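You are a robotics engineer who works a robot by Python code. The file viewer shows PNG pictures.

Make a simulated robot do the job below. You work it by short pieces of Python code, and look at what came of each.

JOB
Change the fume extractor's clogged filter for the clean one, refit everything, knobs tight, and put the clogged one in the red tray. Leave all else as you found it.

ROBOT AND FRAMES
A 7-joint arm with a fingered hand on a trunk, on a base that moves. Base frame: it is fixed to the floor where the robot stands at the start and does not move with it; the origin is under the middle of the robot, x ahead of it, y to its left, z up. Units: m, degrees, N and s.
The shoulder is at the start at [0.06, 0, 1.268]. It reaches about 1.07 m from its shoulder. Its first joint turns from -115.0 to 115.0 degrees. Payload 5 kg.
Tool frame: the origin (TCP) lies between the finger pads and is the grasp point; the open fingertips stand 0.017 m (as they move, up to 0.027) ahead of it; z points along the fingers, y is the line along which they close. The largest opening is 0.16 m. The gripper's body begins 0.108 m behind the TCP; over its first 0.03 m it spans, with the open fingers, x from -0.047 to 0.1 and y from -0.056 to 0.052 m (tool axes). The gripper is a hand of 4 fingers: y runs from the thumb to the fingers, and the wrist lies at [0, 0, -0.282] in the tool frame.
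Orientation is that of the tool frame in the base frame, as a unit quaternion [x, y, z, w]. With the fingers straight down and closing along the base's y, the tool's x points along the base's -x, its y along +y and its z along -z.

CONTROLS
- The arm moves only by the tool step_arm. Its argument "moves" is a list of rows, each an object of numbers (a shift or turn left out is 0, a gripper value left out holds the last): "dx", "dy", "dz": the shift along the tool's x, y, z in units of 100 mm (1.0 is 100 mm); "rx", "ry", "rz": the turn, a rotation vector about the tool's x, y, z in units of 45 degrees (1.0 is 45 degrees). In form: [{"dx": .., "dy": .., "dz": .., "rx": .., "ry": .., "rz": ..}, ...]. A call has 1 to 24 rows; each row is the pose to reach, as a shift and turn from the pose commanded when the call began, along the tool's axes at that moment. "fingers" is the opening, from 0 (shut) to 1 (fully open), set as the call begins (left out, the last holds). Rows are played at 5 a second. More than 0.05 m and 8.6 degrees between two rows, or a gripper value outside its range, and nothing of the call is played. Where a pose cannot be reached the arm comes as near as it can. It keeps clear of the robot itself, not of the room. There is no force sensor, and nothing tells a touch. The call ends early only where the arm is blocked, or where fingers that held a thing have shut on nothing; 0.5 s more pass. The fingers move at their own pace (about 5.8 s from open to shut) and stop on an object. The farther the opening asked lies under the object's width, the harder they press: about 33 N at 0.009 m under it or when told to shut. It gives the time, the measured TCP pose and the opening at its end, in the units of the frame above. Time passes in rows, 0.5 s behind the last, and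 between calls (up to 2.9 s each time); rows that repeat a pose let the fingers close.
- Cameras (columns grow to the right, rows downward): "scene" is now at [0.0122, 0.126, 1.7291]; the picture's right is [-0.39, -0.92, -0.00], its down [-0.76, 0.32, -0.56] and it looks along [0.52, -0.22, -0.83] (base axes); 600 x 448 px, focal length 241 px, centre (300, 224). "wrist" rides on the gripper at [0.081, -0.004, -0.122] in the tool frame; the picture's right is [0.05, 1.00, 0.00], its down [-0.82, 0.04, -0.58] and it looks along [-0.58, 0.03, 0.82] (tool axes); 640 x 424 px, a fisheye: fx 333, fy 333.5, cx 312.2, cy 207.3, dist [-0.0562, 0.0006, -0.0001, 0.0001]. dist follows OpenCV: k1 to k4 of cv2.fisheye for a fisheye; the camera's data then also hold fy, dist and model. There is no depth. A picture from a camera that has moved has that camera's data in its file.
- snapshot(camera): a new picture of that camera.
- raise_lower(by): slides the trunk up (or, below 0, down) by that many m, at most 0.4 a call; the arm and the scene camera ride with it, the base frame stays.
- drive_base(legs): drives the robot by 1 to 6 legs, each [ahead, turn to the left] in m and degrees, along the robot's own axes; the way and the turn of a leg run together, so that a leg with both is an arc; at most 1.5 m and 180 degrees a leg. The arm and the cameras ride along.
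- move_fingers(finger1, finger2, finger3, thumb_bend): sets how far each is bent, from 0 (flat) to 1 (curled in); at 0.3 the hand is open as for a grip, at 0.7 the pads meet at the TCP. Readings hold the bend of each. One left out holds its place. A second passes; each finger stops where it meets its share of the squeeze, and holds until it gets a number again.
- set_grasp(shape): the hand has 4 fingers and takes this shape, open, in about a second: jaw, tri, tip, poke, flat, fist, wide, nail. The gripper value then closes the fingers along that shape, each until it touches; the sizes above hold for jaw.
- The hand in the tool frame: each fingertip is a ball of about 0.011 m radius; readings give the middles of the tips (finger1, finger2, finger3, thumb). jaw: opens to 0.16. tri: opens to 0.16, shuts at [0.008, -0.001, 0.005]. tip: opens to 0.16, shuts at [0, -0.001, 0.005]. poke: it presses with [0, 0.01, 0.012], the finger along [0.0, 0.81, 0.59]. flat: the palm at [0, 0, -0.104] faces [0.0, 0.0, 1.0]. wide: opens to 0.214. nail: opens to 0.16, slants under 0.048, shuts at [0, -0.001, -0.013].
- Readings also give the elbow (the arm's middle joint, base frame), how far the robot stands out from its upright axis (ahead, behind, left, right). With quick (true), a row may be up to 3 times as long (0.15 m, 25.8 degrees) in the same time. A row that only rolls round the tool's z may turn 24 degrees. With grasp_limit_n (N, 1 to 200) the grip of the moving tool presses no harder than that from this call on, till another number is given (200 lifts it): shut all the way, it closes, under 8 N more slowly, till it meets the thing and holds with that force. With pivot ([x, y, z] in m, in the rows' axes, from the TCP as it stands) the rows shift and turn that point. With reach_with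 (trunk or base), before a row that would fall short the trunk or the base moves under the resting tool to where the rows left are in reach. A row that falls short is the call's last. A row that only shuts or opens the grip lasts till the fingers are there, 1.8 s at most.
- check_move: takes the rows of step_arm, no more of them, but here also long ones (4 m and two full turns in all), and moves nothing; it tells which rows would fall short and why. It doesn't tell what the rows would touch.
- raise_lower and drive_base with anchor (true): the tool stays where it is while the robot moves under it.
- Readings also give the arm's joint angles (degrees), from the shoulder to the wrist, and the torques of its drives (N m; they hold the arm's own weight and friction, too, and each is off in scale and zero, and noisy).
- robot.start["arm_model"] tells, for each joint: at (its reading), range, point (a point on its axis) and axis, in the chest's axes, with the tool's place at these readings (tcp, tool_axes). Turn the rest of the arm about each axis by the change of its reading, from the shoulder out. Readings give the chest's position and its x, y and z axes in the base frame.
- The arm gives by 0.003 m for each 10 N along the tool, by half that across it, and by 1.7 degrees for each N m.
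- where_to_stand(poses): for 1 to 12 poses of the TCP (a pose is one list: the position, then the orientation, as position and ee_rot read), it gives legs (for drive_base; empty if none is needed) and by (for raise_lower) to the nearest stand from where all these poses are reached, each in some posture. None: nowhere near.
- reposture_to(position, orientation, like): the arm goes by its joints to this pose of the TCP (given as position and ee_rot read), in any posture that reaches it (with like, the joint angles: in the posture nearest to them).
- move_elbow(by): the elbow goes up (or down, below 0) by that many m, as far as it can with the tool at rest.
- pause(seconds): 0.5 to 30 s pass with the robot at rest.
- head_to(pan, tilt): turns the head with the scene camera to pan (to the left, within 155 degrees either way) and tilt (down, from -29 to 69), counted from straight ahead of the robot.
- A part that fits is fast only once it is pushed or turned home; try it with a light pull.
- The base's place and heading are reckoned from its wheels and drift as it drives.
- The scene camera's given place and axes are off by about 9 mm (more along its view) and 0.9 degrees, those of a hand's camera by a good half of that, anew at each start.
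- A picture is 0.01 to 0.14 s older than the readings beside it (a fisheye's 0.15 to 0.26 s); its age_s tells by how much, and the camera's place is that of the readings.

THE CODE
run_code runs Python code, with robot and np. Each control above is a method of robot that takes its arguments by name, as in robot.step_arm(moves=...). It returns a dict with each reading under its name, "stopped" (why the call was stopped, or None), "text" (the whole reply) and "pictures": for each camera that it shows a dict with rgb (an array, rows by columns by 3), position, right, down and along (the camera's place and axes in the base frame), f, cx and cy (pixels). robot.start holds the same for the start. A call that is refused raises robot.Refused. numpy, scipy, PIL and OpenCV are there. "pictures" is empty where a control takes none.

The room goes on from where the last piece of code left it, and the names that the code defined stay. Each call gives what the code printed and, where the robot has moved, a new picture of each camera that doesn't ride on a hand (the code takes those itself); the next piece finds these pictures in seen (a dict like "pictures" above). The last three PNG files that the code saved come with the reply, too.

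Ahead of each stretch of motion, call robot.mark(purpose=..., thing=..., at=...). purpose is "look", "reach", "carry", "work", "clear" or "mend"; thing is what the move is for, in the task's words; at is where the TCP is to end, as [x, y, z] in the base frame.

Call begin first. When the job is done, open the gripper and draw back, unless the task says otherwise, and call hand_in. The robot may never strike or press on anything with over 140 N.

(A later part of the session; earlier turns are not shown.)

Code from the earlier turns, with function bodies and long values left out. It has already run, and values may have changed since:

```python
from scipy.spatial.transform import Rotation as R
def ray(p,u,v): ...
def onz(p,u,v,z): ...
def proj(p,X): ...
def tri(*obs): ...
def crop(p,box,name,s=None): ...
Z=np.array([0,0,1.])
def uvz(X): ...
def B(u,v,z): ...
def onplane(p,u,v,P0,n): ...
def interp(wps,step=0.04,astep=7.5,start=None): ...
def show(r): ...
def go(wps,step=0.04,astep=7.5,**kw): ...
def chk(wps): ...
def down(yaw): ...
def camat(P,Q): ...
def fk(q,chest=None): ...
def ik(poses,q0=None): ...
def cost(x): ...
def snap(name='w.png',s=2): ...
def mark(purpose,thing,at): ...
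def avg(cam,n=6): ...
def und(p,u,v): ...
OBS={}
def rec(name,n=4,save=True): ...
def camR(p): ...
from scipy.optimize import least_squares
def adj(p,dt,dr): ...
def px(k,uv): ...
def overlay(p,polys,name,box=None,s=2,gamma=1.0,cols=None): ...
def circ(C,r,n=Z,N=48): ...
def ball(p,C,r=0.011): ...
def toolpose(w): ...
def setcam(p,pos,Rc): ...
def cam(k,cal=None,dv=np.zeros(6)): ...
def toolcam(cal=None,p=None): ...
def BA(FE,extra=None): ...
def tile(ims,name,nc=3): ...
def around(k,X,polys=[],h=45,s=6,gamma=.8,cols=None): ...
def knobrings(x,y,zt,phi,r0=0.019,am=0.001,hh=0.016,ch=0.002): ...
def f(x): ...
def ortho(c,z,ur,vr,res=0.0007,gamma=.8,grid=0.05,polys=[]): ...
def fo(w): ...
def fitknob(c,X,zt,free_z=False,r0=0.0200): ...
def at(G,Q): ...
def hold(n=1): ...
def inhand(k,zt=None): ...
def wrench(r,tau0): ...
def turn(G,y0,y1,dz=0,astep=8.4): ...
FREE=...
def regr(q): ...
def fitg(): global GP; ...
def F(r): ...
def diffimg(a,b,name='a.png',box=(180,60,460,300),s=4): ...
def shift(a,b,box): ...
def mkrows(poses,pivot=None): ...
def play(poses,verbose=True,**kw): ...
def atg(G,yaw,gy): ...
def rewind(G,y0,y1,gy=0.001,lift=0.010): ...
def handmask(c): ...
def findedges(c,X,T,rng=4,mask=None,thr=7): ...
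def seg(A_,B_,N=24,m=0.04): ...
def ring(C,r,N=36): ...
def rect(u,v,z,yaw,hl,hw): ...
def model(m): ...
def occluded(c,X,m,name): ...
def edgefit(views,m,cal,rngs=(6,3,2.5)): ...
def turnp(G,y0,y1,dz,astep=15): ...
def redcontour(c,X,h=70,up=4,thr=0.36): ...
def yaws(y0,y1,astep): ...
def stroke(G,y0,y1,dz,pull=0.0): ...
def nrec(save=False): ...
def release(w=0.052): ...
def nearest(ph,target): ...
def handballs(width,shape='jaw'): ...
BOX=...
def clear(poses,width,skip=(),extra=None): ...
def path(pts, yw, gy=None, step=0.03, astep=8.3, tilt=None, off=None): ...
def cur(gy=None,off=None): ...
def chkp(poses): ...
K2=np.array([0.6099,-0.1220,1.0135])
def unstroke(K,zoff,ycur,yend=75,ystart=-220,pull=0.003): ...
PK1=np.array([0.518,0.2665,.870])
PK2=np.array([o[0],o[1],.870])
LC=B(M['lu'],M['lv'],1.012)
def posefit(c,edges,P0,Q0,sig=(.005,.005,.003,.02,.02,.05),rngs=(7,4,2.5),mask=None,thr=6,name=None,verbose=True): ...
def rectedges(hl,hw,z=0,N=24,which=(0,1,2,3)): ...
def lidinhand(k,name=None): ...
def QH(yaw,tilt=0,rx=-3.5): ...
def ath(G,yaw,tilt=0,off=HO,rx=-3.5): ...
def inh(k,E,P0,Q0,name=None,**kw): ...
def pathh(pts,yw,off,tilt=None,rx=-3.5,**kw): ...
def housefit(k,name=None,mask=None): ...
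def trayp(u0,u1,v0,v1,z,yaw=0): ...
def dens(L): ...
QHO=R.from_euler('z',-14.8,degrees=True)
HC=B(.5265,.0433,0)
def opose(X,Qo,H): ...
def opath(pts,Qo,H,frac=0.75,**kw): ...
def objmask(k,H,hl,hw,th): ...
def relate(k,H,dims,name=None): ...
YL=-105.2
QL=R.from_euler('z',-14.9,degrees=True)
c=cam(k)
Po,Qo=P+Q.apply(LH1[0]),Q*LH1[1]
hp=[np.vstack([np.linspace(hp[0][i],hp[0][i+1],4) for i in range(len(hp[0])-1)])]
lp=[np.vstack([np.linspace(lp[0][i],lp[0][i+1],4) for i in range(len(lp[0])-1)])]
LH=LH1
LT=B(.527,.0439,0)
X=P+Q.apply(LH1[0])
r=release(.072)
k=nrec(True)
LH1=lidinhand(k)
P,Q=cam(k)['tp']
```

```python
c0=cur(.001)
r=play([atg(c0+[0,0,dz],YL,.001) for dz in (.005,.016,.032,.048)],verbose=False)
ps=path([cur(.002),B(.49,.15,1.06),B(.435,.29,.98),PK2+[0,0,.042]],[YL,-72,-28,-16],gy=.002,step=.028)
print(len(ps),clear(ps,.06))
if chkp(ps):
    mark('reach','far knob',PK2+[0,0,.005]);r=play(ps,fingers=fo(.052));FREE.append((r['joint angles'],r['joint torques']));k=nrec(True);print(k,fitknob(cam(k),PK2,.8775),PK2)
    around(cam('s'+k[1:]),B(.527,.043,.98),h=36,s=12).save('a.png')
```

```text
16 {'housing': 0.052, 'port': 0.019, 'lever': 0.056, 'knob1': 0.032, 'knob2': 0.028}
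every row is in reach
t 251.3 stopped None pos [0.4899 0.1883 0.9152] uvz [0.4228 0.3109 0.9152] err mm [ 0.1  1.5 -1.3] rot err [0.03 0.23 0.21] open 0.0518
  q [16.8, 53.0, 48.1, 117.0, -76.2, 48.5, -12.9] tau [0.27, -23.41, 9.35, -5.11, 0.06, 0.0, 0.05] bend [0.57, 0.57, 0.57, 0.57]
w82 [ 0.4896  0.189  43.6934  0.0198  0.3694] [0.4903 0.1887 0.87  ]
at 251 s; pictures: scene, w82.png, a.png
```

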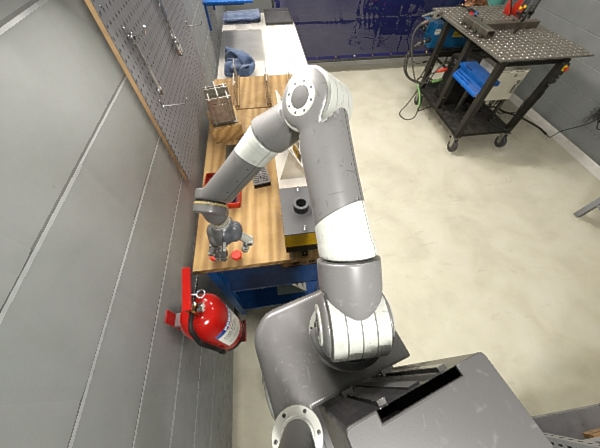

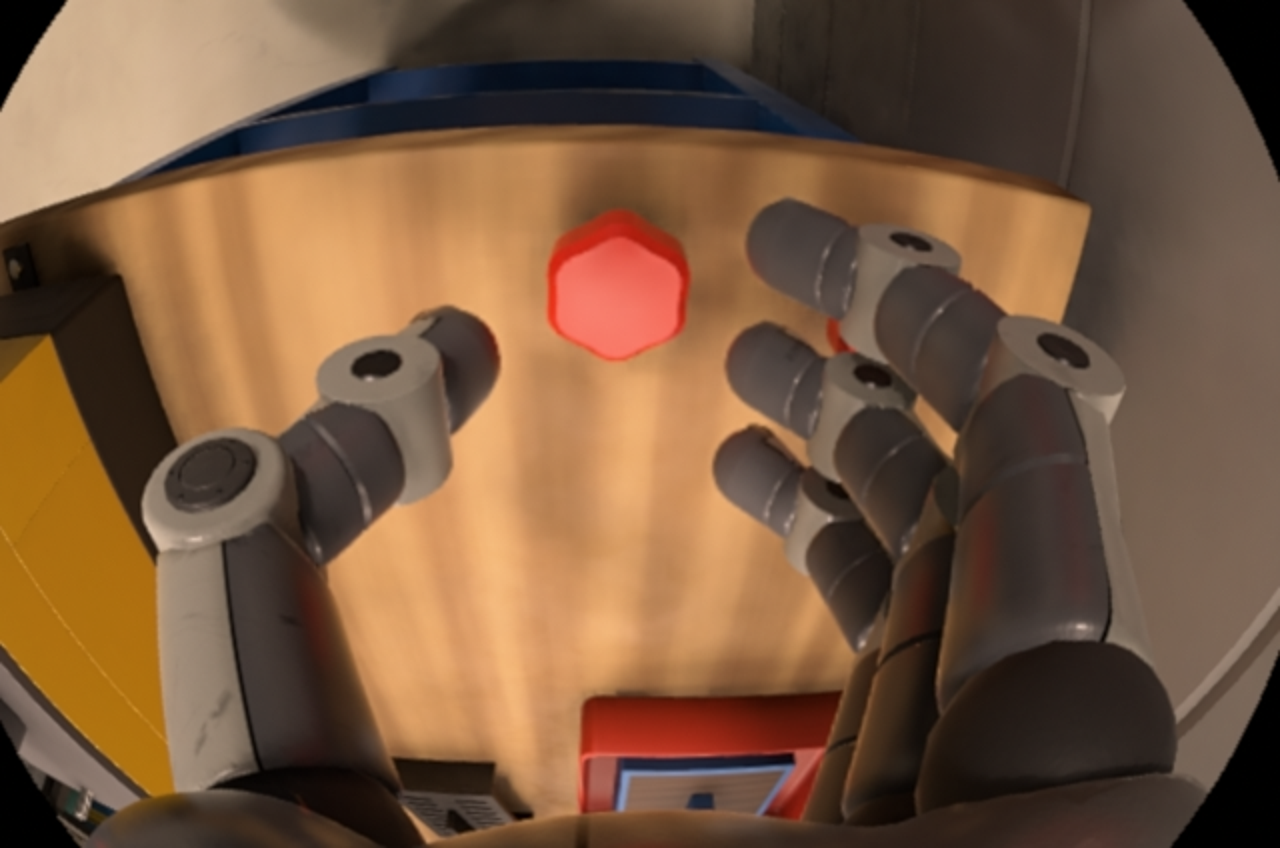

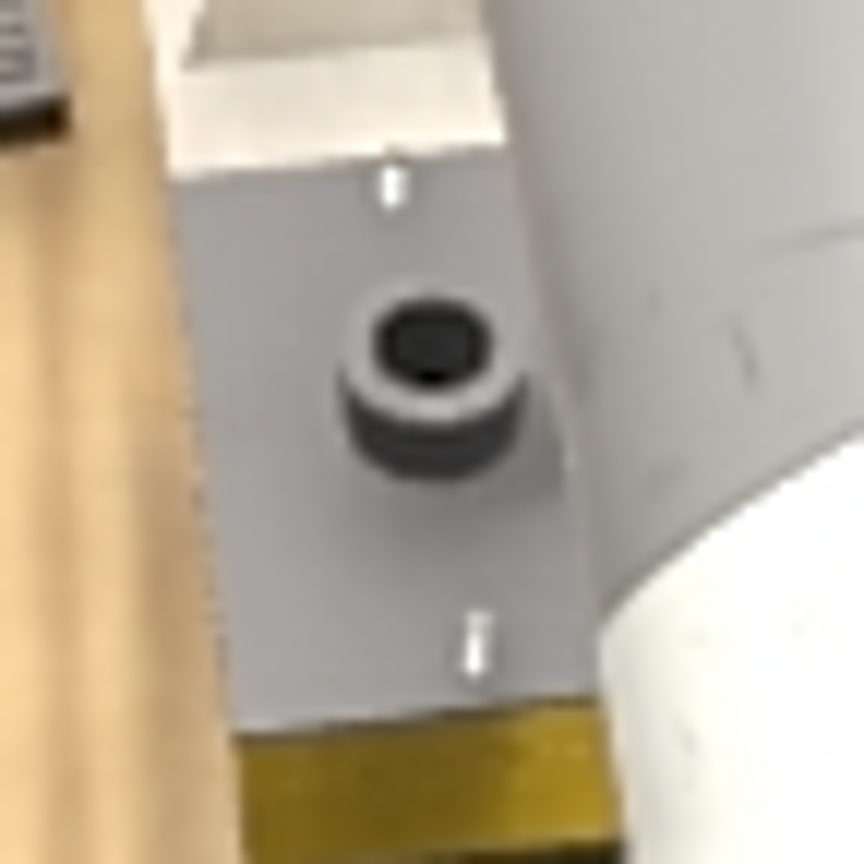

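```python
PK2=np.array([0.4899,0.1886,.8695])
r=play(path([cur(0),PK2],[-16,-16.2],gy=0,step=.012));k=nrec();inhand(k)
r=play(hold(1),fingers=fo(0.026));F(r);print(r['fingertips']);assert .026<r['opening']<.036
k=nrec(True);inhand(k)
mark('carry','far knob',K2+[0,0,.009])
r=play([atg(PK2+[0,0,dz],-16.2,0) for dz in (.004,.012,.026,.042,.054)]);F(r);k=nrec(True);inhand(k)
```

```text
t 253.0 stopped None pos [0.49   0.1882 0.8731] uvz [0.423  0.3108 0.8731] err mm [ 0.1 -0.4 -0.9] rot err [0.03 0.23 0.01] open 0.0518
  q [13.8, 57.6, 43.9, 115.4, -80.6, 45.3, -8.3] tau [-0.08, -23.46, 8.89, -4.84, -0.03, 0.05, 0.04] bend [0.57, 0.57, 0.57, 0.57]
knob [ 0.4912  0.188  43.8951  0.8775  0.4978] top in tool [-0.0011 -0.0001 -0.0045]
t 254.3 stopped None pos [0.49   0.1883 0.8729] uvz [0.4229 0.3109 0.8729] err mm [ 0.1 -0.3 -1.1] rot err [0.03 0.23 0.01] open 0.0288
  q [13.8, 57.6, 43.9, 115.4, -80.6, 45.2, -8.3] tau [0.08, -24.13, 9.37, -4.29, 0.1, 0.08, -0.01] bend [0.7, 0.57, 0.7, 0.64]
  ext F base [ 0.2  0.  -1.1] tool [-0.2  0.1  1.1] Mz -0.0
[[0.0302, 0.0143, 0.0023], [-0.0006, 0.0356, 0.0081], [-0.0297, 0.0131, 0.0019], [0.0001, -0.0209, 0.0024]]
knob [ 0.4938  0.1961 47.6535  0.8789  1.203 ] top in tool [-0.0013  0.0083 -0.006 ]
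t 255.7 stopped None pos [0.4903 0.1877 0.9275] uvz [0.4234 0.3104 0.9275] err mm [ 0.4 -0.9 -0.5] rot err [0.02 0.11 0.01] open 0.0294
  q [17.6, 52.0, 49.5, 117.1, -75.2, 49.6, -14.0] tau [-0.38, -22.04, 8.85, -5.75, 0.2, 0.16, -0.04] bend [0.66, 0.6, 0.66, 0.62]
  ext F base [ 0.  -0.   0.5] tool [-0.  -0.  -0.5] Mz -0.01
knob [ 0.4924  0.1902 43.2875  0.9319  0.751 ] top in tool [-0.0015  0.0031 -0.0041]
at 256 s; pictures: scene, w84.png, w85.png
```

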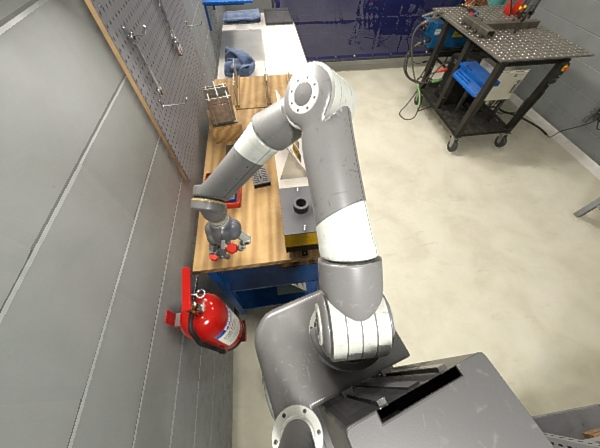

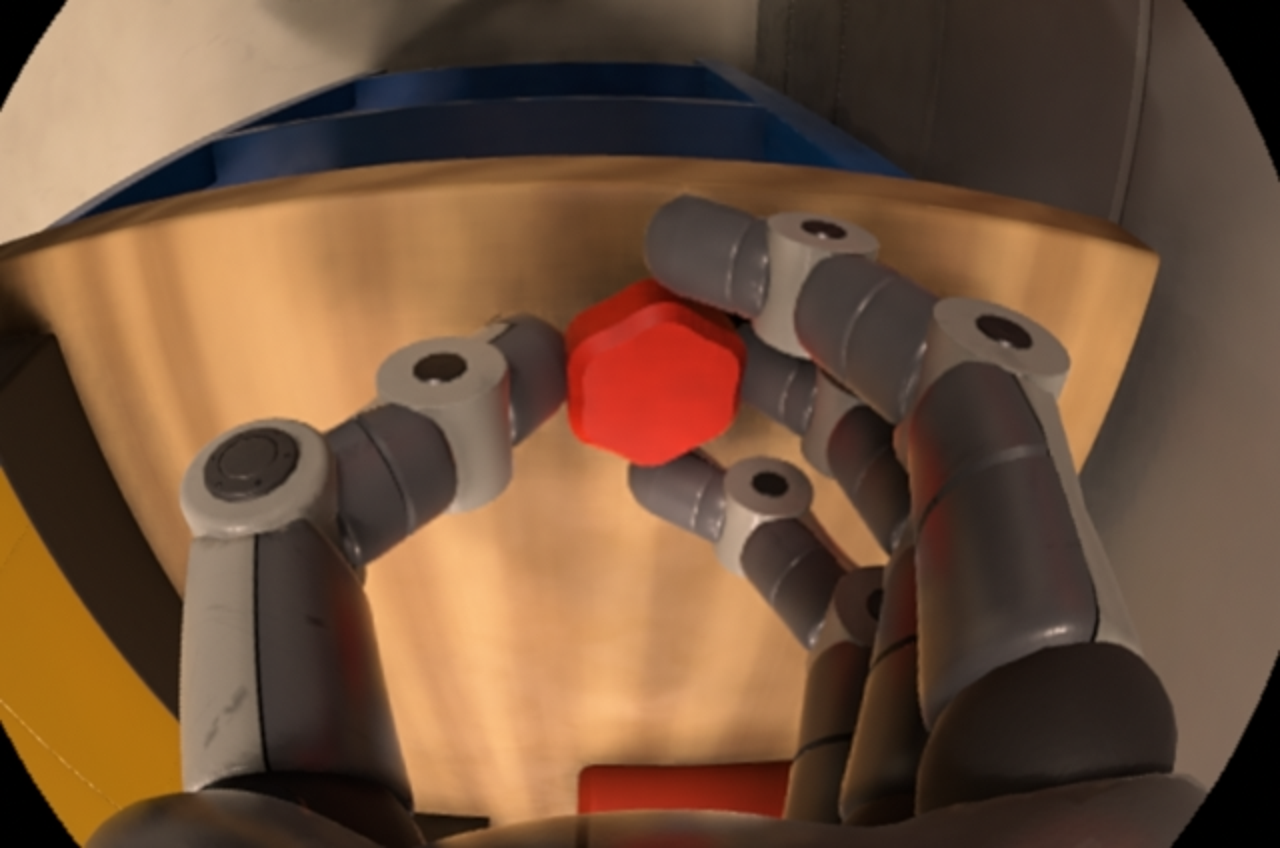

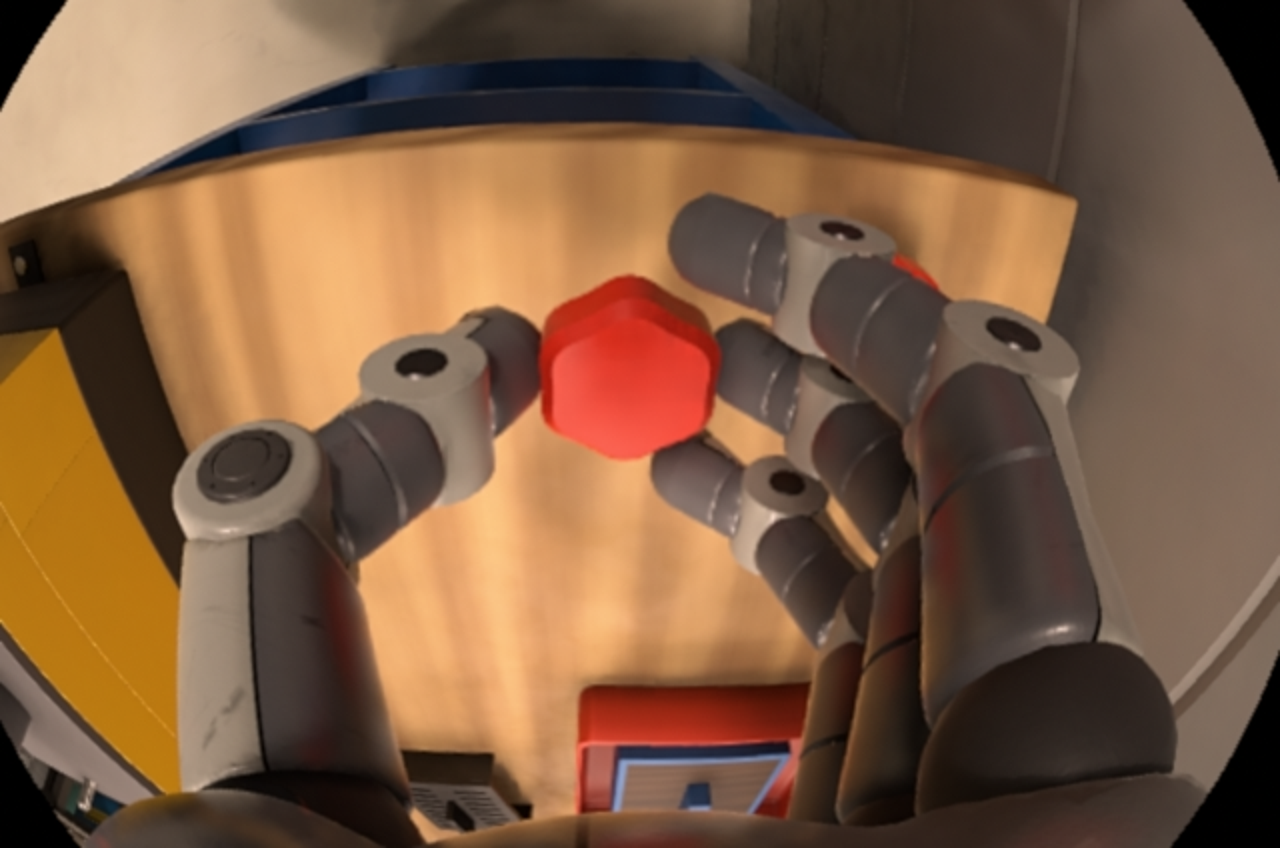

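```python
def knobedges(r0=.0197,am=.0010,ch=.0024,cv=.0022,hh=.0155):
    def arc(dr,z,t0,t1,N):
        t=np.radians(np.linspace(t0,t1,N));f=lambda t:np.stack([(r0-dr+am*np.cos(6*t))*np.cos(t),(r0-dr+am*np.cos(6*t))*np.sin(t),0*t+z],1)
        T=f(t+1e-4)-f(t);return f(t),T/np.linalg.norm(T,axis=1)[:,None]
    return [arc(ch,0,-100,100,40),arc(0,cv,-85,85,34),arc(0,cv,85,275,38),arc(0,hh,-62,62,26)]
def knobcal(keys):
    # shape from pictures in which the knob stood upright
    sh=np.array([.0197,.0010,.0024,.0022,.0155]);poses={k:np.r_[inhand(k),0.] for k in keys}
    for rng in (3,2,1.5):
        E=knobedges(*sh);X=np.vstack([e[0] for e in E]);T=np.vstack([e[1] for e in E]);dat={}
        for k in keys:
            Q=R.from_euler('z',poses[k][3]*10);dat[k]=findedges(toolcam(p=OBS[k]),poses[k][:3]+Q.apply(X),Q.apply(T),rng,None,3)
        def f(x):
            X=np.vstack([e[0] for e in knobedges(*x[:5])]);res=[[(x[0]-.0197)/.00002]]
            for j,k in enumerate(keys):
                p_=x[5+4*j:9+4*j];ok,q,nn=dat[k];e=((proj(toolcam(),p_[:3]+R.from_euler('z',p_[3]*10).apply(X[ok]))-q[ok])*nn[ok]).sum(1)/.6;res.append(np.sign(e)*np.sqrt(np.log1p(e**2)))
            return np.concatenate(res)
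        x=least_squares(f,np.r_[sh,np.concatenate([poses[k] for k in keys])],x_scale=.0005).x;sh=x[:5];poses={k:x[5+4*j:9+4*j] for j,k in enumerate(keys)}
    print(sh,poses);return sh
KSH=knobcal(['w83','w37','w29','w11']);KE=knobedges(*KSH)
def knobpose(k,P0=None):
    P0=inhand(k) if P0 is None else np.array(P0)
    P,Q=posefit(toolcam(p=OBS[k]),KE,P0,R.identity(),sig=(.003,.003,.003,.15,.15,.15),rngs=(3.5,2.5,2,1.5),thr=3);print('   stem end in tool',P+Q.apply([0,0,.028]));return P,Q
ims=[]
for kk in ('w83','w35','w85','w34','w32','w21'):
    P,Q=knobpose(kk);ims.append(around(toolcam(p=OBS[kk]),[0,.003,.003],[P+Q.apply(e[0]) for e in KE],h=55,s=5))
tile(ims,'a.png')
```

```text
knob [ 0.4912  0.188  43.8951  0.8775  0.4978] top in tool [-0.0011 -0.0001 -0.0045]
knob [ 0.4903  0.1887 44.0049  0.8776  0.474 ] top in tool [-0.001   0.0031 -0.0042]
knob [ 0.6098 -0.121  13.7155  1.0217  0.4022] top in tool [-0.0013  0.0039 -0.0028]
knob [ 0.4309 -0.0731 13.9468  1.0182  0.3596] top in tool [-0.0006  0.0002  0.0012]
[0.0197 0.0009 0.0027 0.0033 0.0152] {'w83': array([-0.    , -0.0001, -0.0075, -0.0003]), 'w37': array([-0.0004,  0.0029, -0.0063,  0.0011]), 'w29': array([-0.0001,  0.0038, -0.0057,  0.0015]), 'w11': array([-0.0001,  0.0003, -0.001 ,  0.0001])}
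knob [ 0.4912  0.188  43.8951  0.8775  0.4978] top in tool [-0.0011 -0.0001 -0.0045]
fit n 138 inl 137 med 0.03 P [-0.0001 -0.0001 -0.0074] dRot [ 0.19 -0.28 -0.13]
   stem end in tool [-0.0003 -0.0002  0.0206]
knob [ 0.4898  0.1881 42.868   0.9164  0.7862] top in tool [-0.0013  0.0031 -0.0023]
fit n 138 inl 137 med 0.23 P [-0.0006  0.0032 -0.0045] dRot [ 0.85 -0.33  1.21]
   stem end in tool [-0.0007  0.0028  0.0235]
knob [ 0.4924  0.1902 43.2875  0.9319  0.751 ] top in tool [-0.0015  0.0031 -0.0041]
fit n 134 inl 134 med 0.23 P [-0.0001  0.0035 -0.0074] dRot [ 2.68 -0.56  0.03]
   stem end in tool [-0.0004  0.0022  0.0206]
knob [ 0.6115 -0.1212 47.3734  1.027   0.5834] top in tool [-0.0013  0.0047 -0.0017]
fit n 138 inl 138 med 0.23 P [-0.0005  0.0051 -0.005 ] dRot [1.89 2.45 0.96]
   stem end in tool [0.0007 0.0042 0.023 ]
knob [ 0.6101 -0.1204 11.8591  1.024   0.6007] top in tool [-0.0015  0.0038 -0.002 ]
fit n 138 inl 138 med 0.24 P [-0.0005  0.0036 -0.0045] dRot [ 0.45 -0.17  0.8 ]
   stem end in tool [-0.0006  0.0034  0.0235]
knob [ 0.4294 -0.0728 18.2977  1.0766  1.0202] top in tool [-0.0009  0.0041 -0.0022]
fit n 137 inl 137 med 0.24 P [-0.0003  0.0046 -0.0038] dRot [ 1.58 -0.58  0.35]
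   stem end in tool [-0.0006  0.0039  0.0242]
at 256 s; pictures: a.png
```

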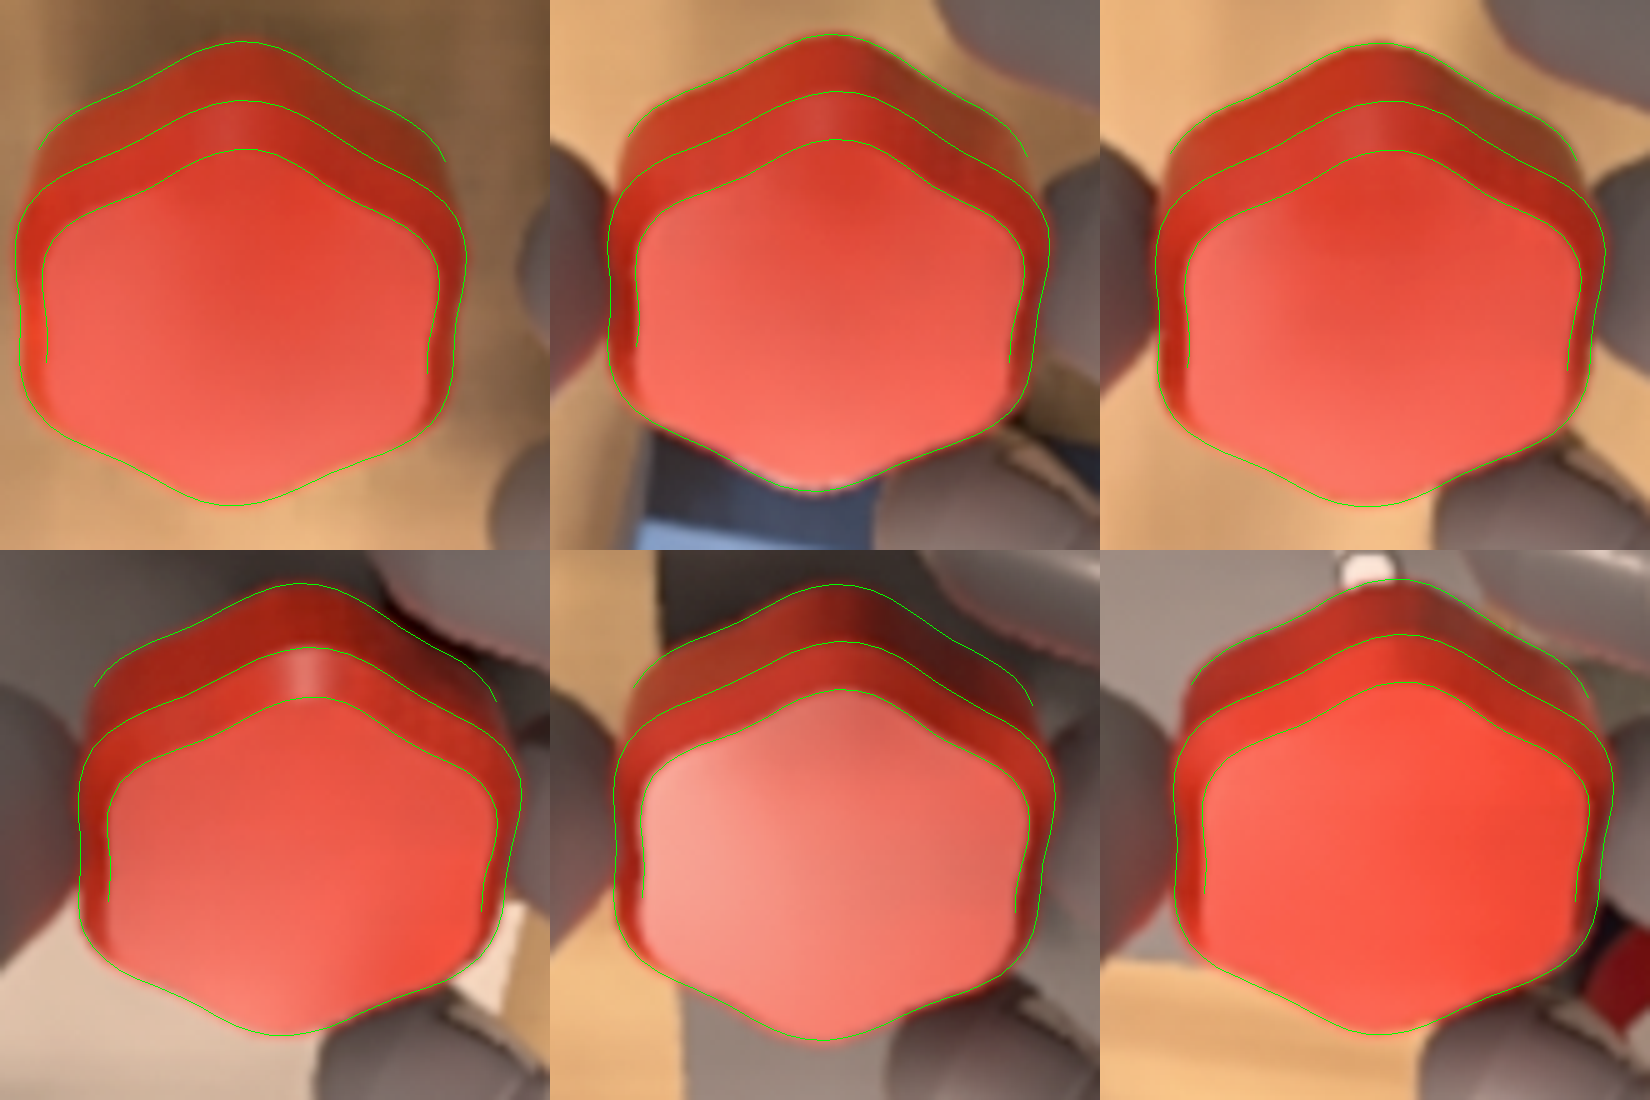

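```python
KH=.0307
def knobH(k,P0=(0,.0035,-.006)):
    P,Q=knobpose(k,P0);rv=Q.as_rotvec();rv[2]=0;Q=R.from_rotvec(rv);return (P+Q.apply([0,0,KH]),Q)
H=knobH('w85',(0,.0035,-.0074));S2=np.array([0.6100,-0.1216,0])
def kcarry(pts,yw,H):
    pp=path(pts,yw,off=np.zeros(3),step=.028,astep=8.1);out=[]
    for i,(X,Q) in enumerate(pp):
        Q=Q*R.from_rotvec(-H[1].as_rotvec()*(i+1)/len(pp));out.append((X-Q.apply(H[0]),Q))
    return out
ps=kcarry([cur(off=H[0]),B(.46,.28,.99),B(.57,.14,1.06),S2+[0,0,1.058]],[-16.2,5,50,75],H)
del BOX['knob2'];print(len(ps),clear(ps,.037))
if chkp(ps):
    r=play(ps);F(r);FREE.append((r['joint angles'],r['joint torques']));fitg();k=nrec(True);H=knobH(k,(0,.0035,-.0074));P,Q=cam(k)['tp'];print(k,P+Q.apply(H[0]))
    around(k,S2+[0,0,1.005],[circ(S2+[0,0,1.009],.004),circ(S2+[0,0,.993],.004)],h=30,s=12).save('a.png')
```

```text
fit n 134 inl 134 med 0.23 P [-0.0001  0.0035 -0.0074] dRot [ 2.63 -0.57  0.11]
   stem end in tool [-0.0004  0.0022  0.0206]
17 {'port': 0.041, 'lever': 0.059, 'plac': 0.043, 'knob1': 0.055}
every row is in reach
t 259.6 stopped None pos [ 0.6139 -0.123   1.0813] uvz [0.6246 0.0434 1.0813] err mm [ 0.9 -0.4  0.1] rot err [ 0.21  0.32 -0.04] open 0.0287
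  q [54.2, 51.2, 63.3, 94.8, -72.0, 81.4, -166.5] tau [-0.06, -25.26, 11.23, -8.01, 0.07, 0.19, 0.0] bend [0.66, 0.6, 0.66, 0.63]
  ext F base [-0.  -0.2 -0.5] tool [ 0.2 -0.   0.5] Mz -0.0
grav res [0.3695 0.5726 0.2513 0.3019 0.0501 0.0645 0.0334]
fit n 136 inl 133 med 0.23 P [-0.0001  0.0027 -0.0074] dRot [ 1.91 -0.78  0.19]
   stem end in tool [-0.0004  0.0018  0.0206]
w86 [ 0.6112 -0.122   1.0583]
at 260 s; pictures: scene, w86.png, a.png
```

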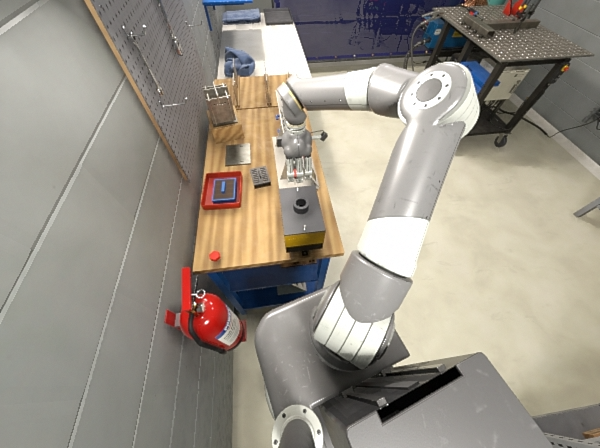

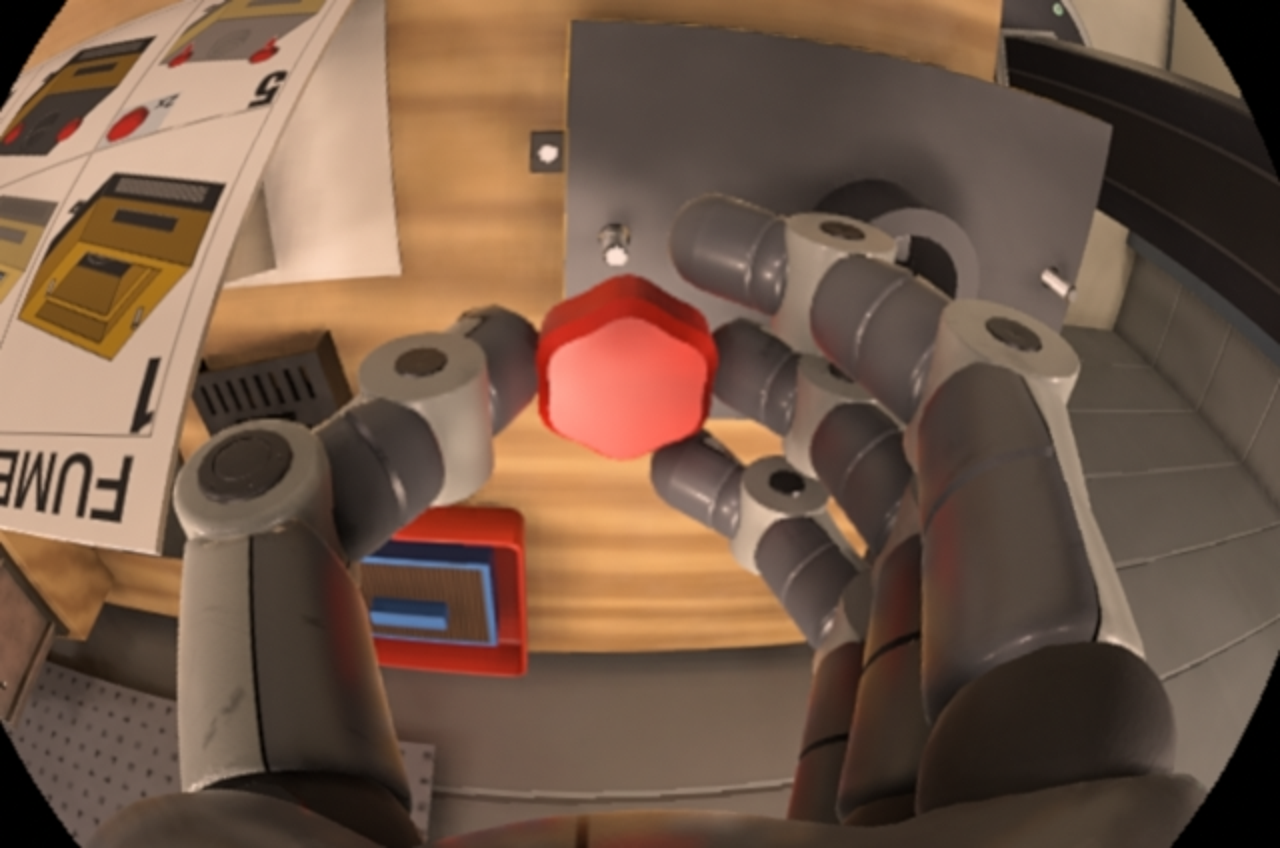

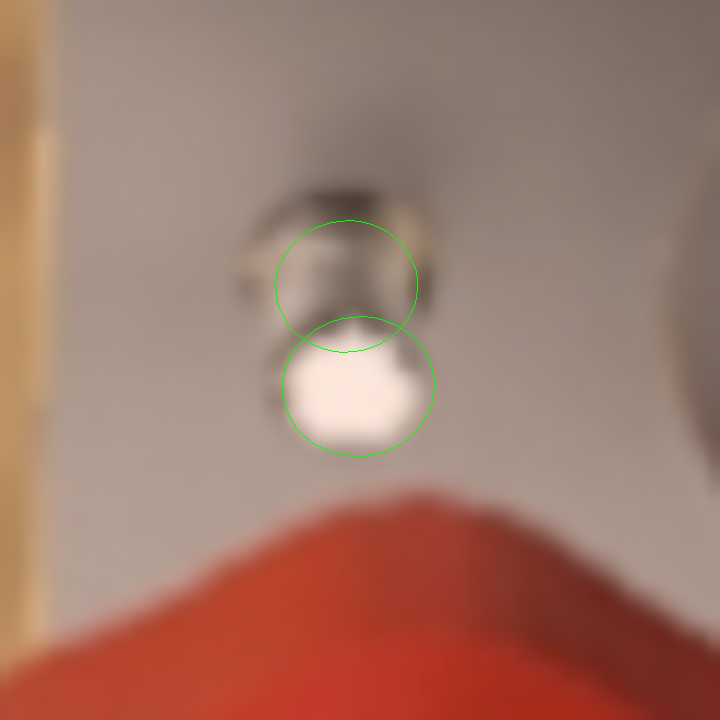

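```python
def kp(X,yaw,H):
    Q=down(yaw)*H[1].inv();return (np.array(X,float)-Q.apply(H[0]),Q)
S2=np.array([0.6099,-0.1215,0])
r=play([kp(S2+[0,0,z],75,H) for z in (1.053,1.043,1.032,1.022,1.015,1.011,1.008,1.006,1.0045)]);Wr=F(r);k=nrec(True);H1=knobH(k,(0,.003,-.0074));P,Q=cam(k)['tp'];print(k,P+Q.apply(H1[0]))
```

```text
t 261.7 stopped None pos [ 0.6126 -0.1223  1.0275] uvz [0.6232 0.0437 1.0275] err mm [ 0.3 -0.  -0.3] rot err [-0.    0.21 -0.04] open 0.0287
  q [53.3, 55.5, 60.8, 96.8, -75.1, 75.8, -161.4] tau [-0.15, -25.28, 11.33, -7.83, 0.01, 0.22, 0.03] bend [0.66, 0.6, 0.66, 0.63]
  ext F base [-0.5  0.2 -0.1] tool [-0.   0.5  0.1] Mz 0.04
fit n 135 inl 134 med 0.22 P [ 0.0002  0.0027 -0.0076] dRot [ 2.11 -1.14  0.09]
   stem end in tool [-0.0003  0.0017  0.0204]
w87 [ 0.6105 -0.1217  1.0046]
at 262 s; pictures: scene, w87.png
```

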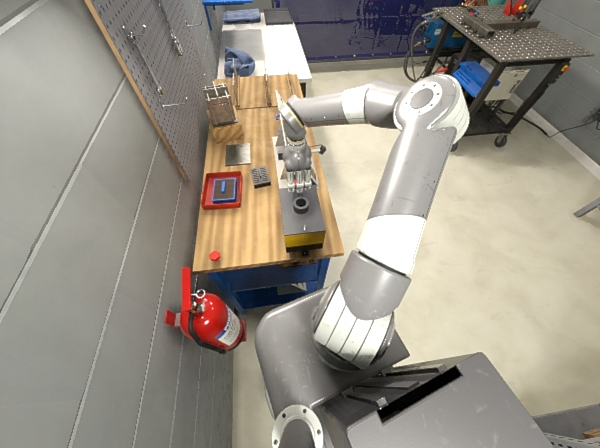

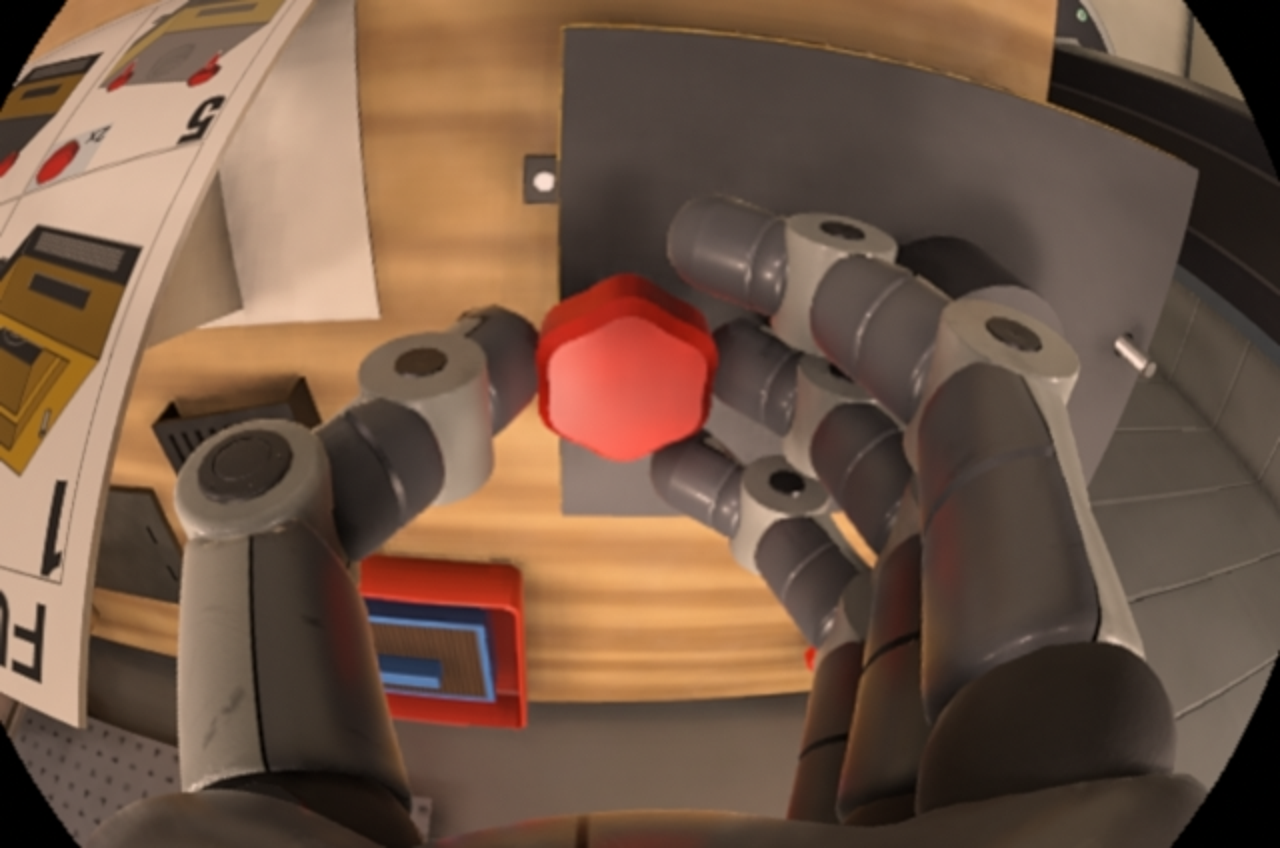

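```python
r=play([kp(S2+[0,0,z],75,H) for z in (1.002,.9995,.997,.9955,.9945)]);Wr=F(r);k=nrec();H1=knobH(k,(0,.003,-.0074));P,Q=cam(k)['tp'];print(k,P+Q.apply(H1[0]))
print('references: stem end height when tight, and after 300, 600, 900 deg')
for kk,P0 in (('w26',(0,.002,-.007)),('w27',(0,.003,-.006)),('w7',(0,.003,-.006)),('w29',(0,.0038,-.0057)),('w31',(0,.0038,-.005)),('w33',(0,.0038,-.002))):
    h=knobH(kk,P0);P,Q=cam(kk)['tp'];print(kk,P+Q.apply(h[0]))
```

```text
t 262.9 stopped None pos [ 0.6119 -0.1231  1.0186] uvz [0.6227 0.0427 1.0186] err mm [-0.4 -0.8  0.8] rot err [ 0.16  0.19 -0.04] open 0.0283
  q [53.0, 56.1, 60.2, 97.0, -75.5, 74.9, -160.6] tau [0.17, -24.45, 10.21, -7.66, -0.07, 0.06, 0.01] bend [0.66, 0.6, 0.66, 0.63]
  ext F base [-1.   0.7  2.6] tool [-0.4  1.2 -2.6] Mz 0.03
fit n 137 inl 135 med 0.24 P [ 0.0003  0.003  -0.0078] dRot [ 2.25 -0.98 -0.14]
   stem end in tool [-0.0002  0.0019  0.0202]
w88 [ 0.6095 -0.1224  0.9963]
references: stem end height when tight, and after 300, 600, 900 deg
fit n 129 inl 128 med 0.24 P [-0.0001  0.0017 -0.0058] dRot [ 0.15  0.32 -0.44]
   stem end in tool [0.     0.0016 0.0222]
w26 [ 0.6102 -0.1221  0.9917]
fit n 132 inl 125 med 0.24 P [-0.0006  0.0037 -0.0059] dRot [0.72 0.38 0.36]
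   stem end in tool [-0.0004  0.0033  0.022 ]
w27 [ 0.6106 -0.1225  0.9931]
fit n 133 inl 125 med 0.23 P [-0.      0.0027 -0.0054] dRot [ 0.73  0.39 -0.47]
   stem end in tool [0.0002 0.0024 0.0226]
w7 [ 0.4313 -0.0741  0.9928]
fit n 138 inl 136 med 0.24 P [-0.0002  0.0038 -0.0057] dRot [-0.08 -0.29  0.77]
   stem end in tool [-0.0003  0.0039  0.0223]
w29 [ 0.6096 -0.122   0.9939]
fit n 137 inl 135 med 0.23 P [-0.0008  0.0037 -0.005 ] dRot [ 0.29 -0.46  0.68]
   stem end in tool [-0.001   0.0036  0.023 ]
w31 [ 0.6096 -0.1213  0.994 ]
fit n 138 inl 137 med 0.24 P [ 0.      0.0039 -0.0017] dRot [ 0.02 -0.06  0.52]
   stem end in tool [-0.      0.0039  0.0263]
w33 [ 0.6099 -0.1218  0.9947]
at 263 s; pictures: scene
```

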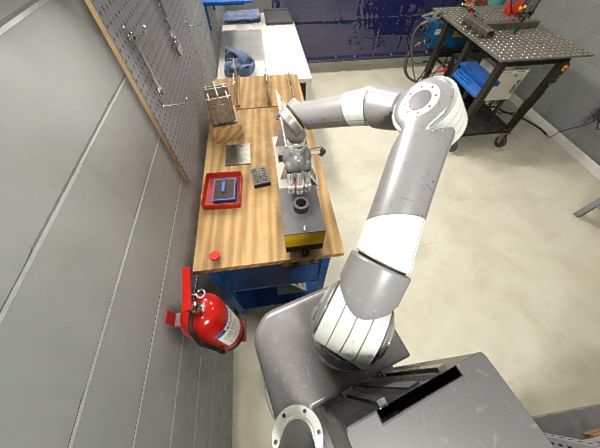

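```python
def firststroke(Sx,H,y0,y1,z0=.994):
    ys=yaws(y0,y1,8.2);out=[];n=len(ys);H2=np.array([0,.0032,H[0][2]])
    for i,y in enumerate(ys):
        b=np.clip((y0-y-40)/70,0,1);Hb=(H[0]*(1-b)+H2*b,R.from_rotvec(H[1].as_rotvec()*(1-b)))
        out.append(kp(Sx+[0,0,z0-.00125*(y0-y)/360+.0048*max(0,i-(n-4))/3],y,Hb))
    return out
mark('work','far knob',K2+[0,0,.003])
r=play(firststroke(S2,H,75,-225));F(r);k=nrec(True);H1=knobH(k,(0,.003,-.007));P,Q=cam(k)['tp'];print(k,P+Q.apply(H1[0]))
```

```text
t 271.3 stopped None pos [ 0.6128 -0.12    1.0191] uvz [0.6227 0.046  1.0191] err mm [ 0.6 -0.8 -2. ] rot err [-0.15 -0.06 -0.08] open 0.0282
  q [29.1, 38.8, 22.2, 99.1, -33.4, 53.7, 122.9] tau [0.27, -29.38, 5.64, -12.26, 0.23, -0.11, -0.03] bend [0.65, 0.6, 0.66, 0.63]
  ext F base [-1.4 -0.6 -5.5] tool [-0.6  1.4  5.5] Mz -0.0
fit n 130 inl 127 med 0.21 P [ 0.0002  0.0026 -0.0073] dRot [ 0.63  0.54 -1.31]
   stem end in tool [0.0005 0.0023 0.0207]
w89 [ 0.6114 -0.122   0.9956]
at 271 s; pictures: scene, w89.png
```

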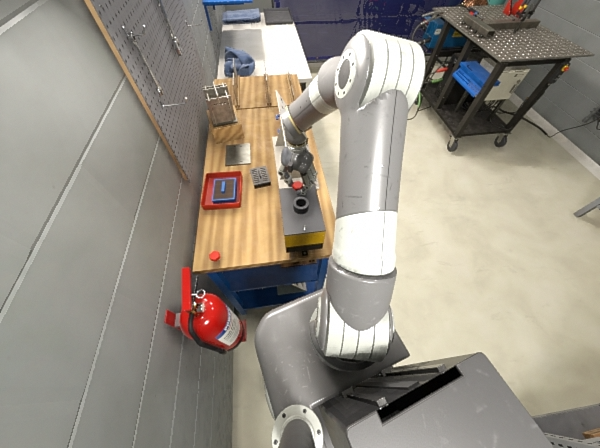

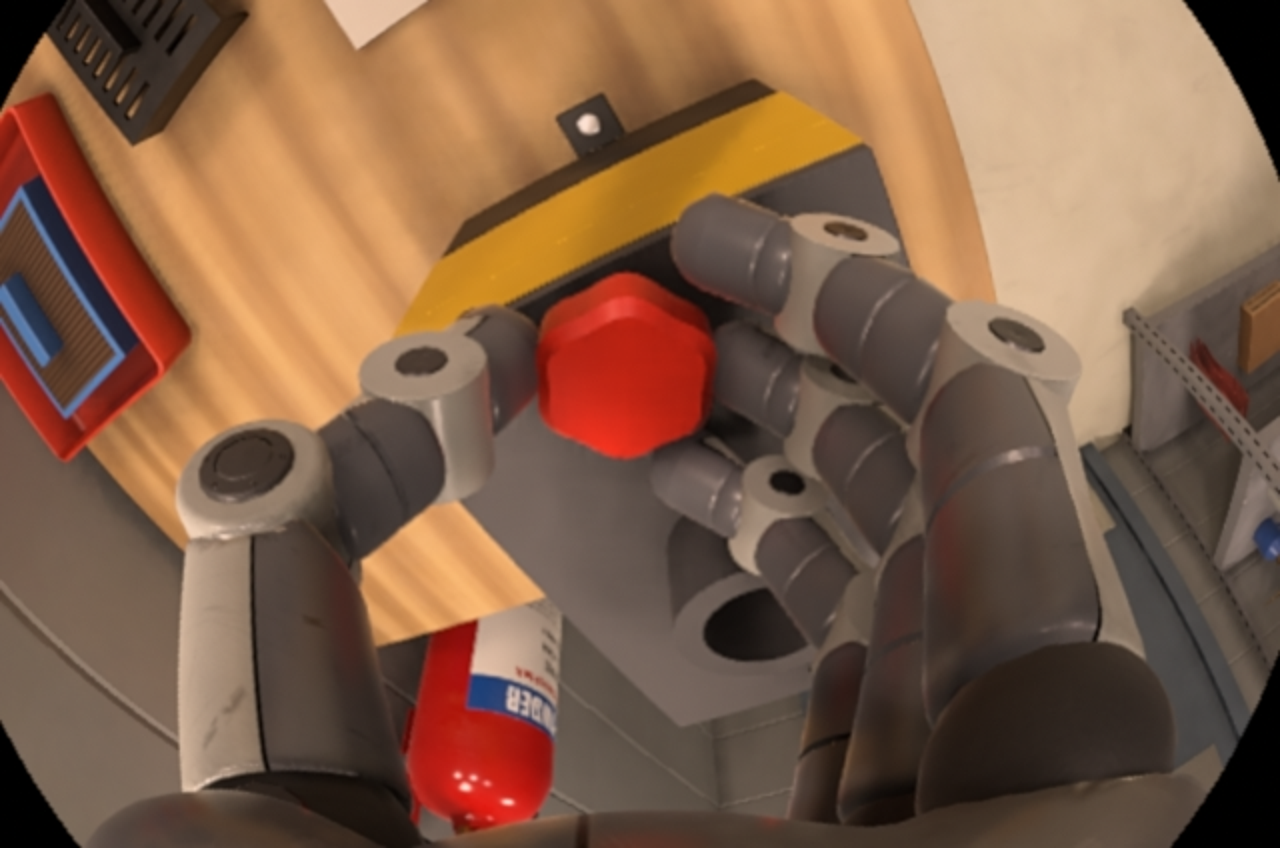

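```python
def regrip(K,zoff,ycur,ytop=62):
    G=K+[0,0,zoff]
    release();k=nrec();P,Q=knobpose(k,(0,.003,-.005));ph=(ycur-np.degrees(Q.as_rotvec()[2]))%60;o=fitknob(cam(k),K,G[2]+.0085,True,0.020);print('phase',ph,o)
    y0=nearest(o[2],ytop);assert 50<y0<82,y0
    r=play(rewind(G,ycur,y0,gy=0.002,lift=.013),verbose=False);FREE.append((r['joint angles'],r['joint torques']))
    r=play(hold(1),fingers=fo(0.026),verbose=False);assert 0.026<r['opening']<0.036
    k=nrec();h=knobH(k,(0,.003,-.006));P,Q=cam(k)['tp'];print('y0',y0,'stem',P+Q.apply(h[0]))
    return y0
K2=np.array([0.6100,-0.1218,1.0135])
for zoff in (.0015,.0005):
    y0=regrip(K2,zoff,-225)
    r=stroke(K2+[0,0,zoff-.0015],y0,-225,-0.001);Wr=F(r);k=nrec(True);knobpose(k,(0,.003,-.006))
    if abs(Wr[5])>.15: break
```

```text
fit n 129 inl 128 med 0.25 P [-0.      0.003  -0.0052] dRot [ 0.62  0.71 -0.75]
   stem end in tool [0.0003 0.0027 0.0228]
phase 15.753529182950842 [ 0.6103 -0.1213 15.3736  1.0243  0.3346]
fit n 135 inl 129 med 0.21 P [-0.001   0.0044 -0.0069] dRot [ 0.23 -0.11 -1.08]
   stem end in tool [-0.001   0.0043  0.0211]
y0 75.3735702111428 stem [ 0.6089 -0.1215  0.9961]
t 282.5 stopped None pos [ 0.6148 -0.12    1.0191] uvz [0.6247 0.0465 1.0191] err mm [ 2.5 -0.5  2.1] rot err [0.15 0.06 0.18] open 0.0288
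  q [30.7, 39.2, 24.3, 99.2, -35.4, 53.6, 124.5] tau [-0.46, -24.86, 3.72, -8.03, 0.31, 0.45, -0.04] bend [0.66, 0.6, 0.67, 0.63]
  ext F base [ 1.5 -0.6  3.1] tool [ 1.5 -0.6 -3.1] Mz -0.01
fit n 129 inl 127 med 0.24 P [-0.0008  0.003  -0.0066] dRot [ 0.35  0.34 -2.49]
   stem end in tool [-0.0006  0.0028  0.0214]
fit n 133 inl 131 med 0.22 P [ 0.0002  0.0026 -0.0084] dRot [ 0.25  0.33 -1.95]
   stem end in tool [0.0003 0.0025 0.0196]
phase 16.949981074707694 [ 0.6109 -0.1219 17.7047  1.0233  0.3982]
fit n 137 inl 135 med 0.22 P [-0.0004  0.0035 -0.0073] dRot [ 0.18 -0.19  0.11]
   stem end in tool [-0.0005  0.0034  0.0207]
y0 77.70471934732805 stem [ 0.6097 -0.1218  0.994 ]
t 294.2 stopped None pos [ 0.6121 -0.12    1.0164] uvz [0.6221 0.0458 1.0164] err mm [-0.2 -0.5  0.4] rot err [-0.06  0.15  0.28] open 0.0289
  q [31.3, 39.6, 25.3, 99.2, -36.7, 53.8, 125.6] tau [1.21, -24.6, 3.33, -8.74, -0.3, 0.27, 0.04] bend [0.66, 0.6, 0.67, 0.62]
  ext F base [0.7 1.7 3.5] tool [-0.7 -1.7 -3.5] Mz 0.05
fit n 131 inl 130 med 0.24 P [-0.0004  0.0031 -0.0071] dRot [ 0.22  0.08 -0.64]
   stem end in tool [-0.0004  0.003   0.0209]
at 294 s; pictures: scene, w92.png, w95.png
```

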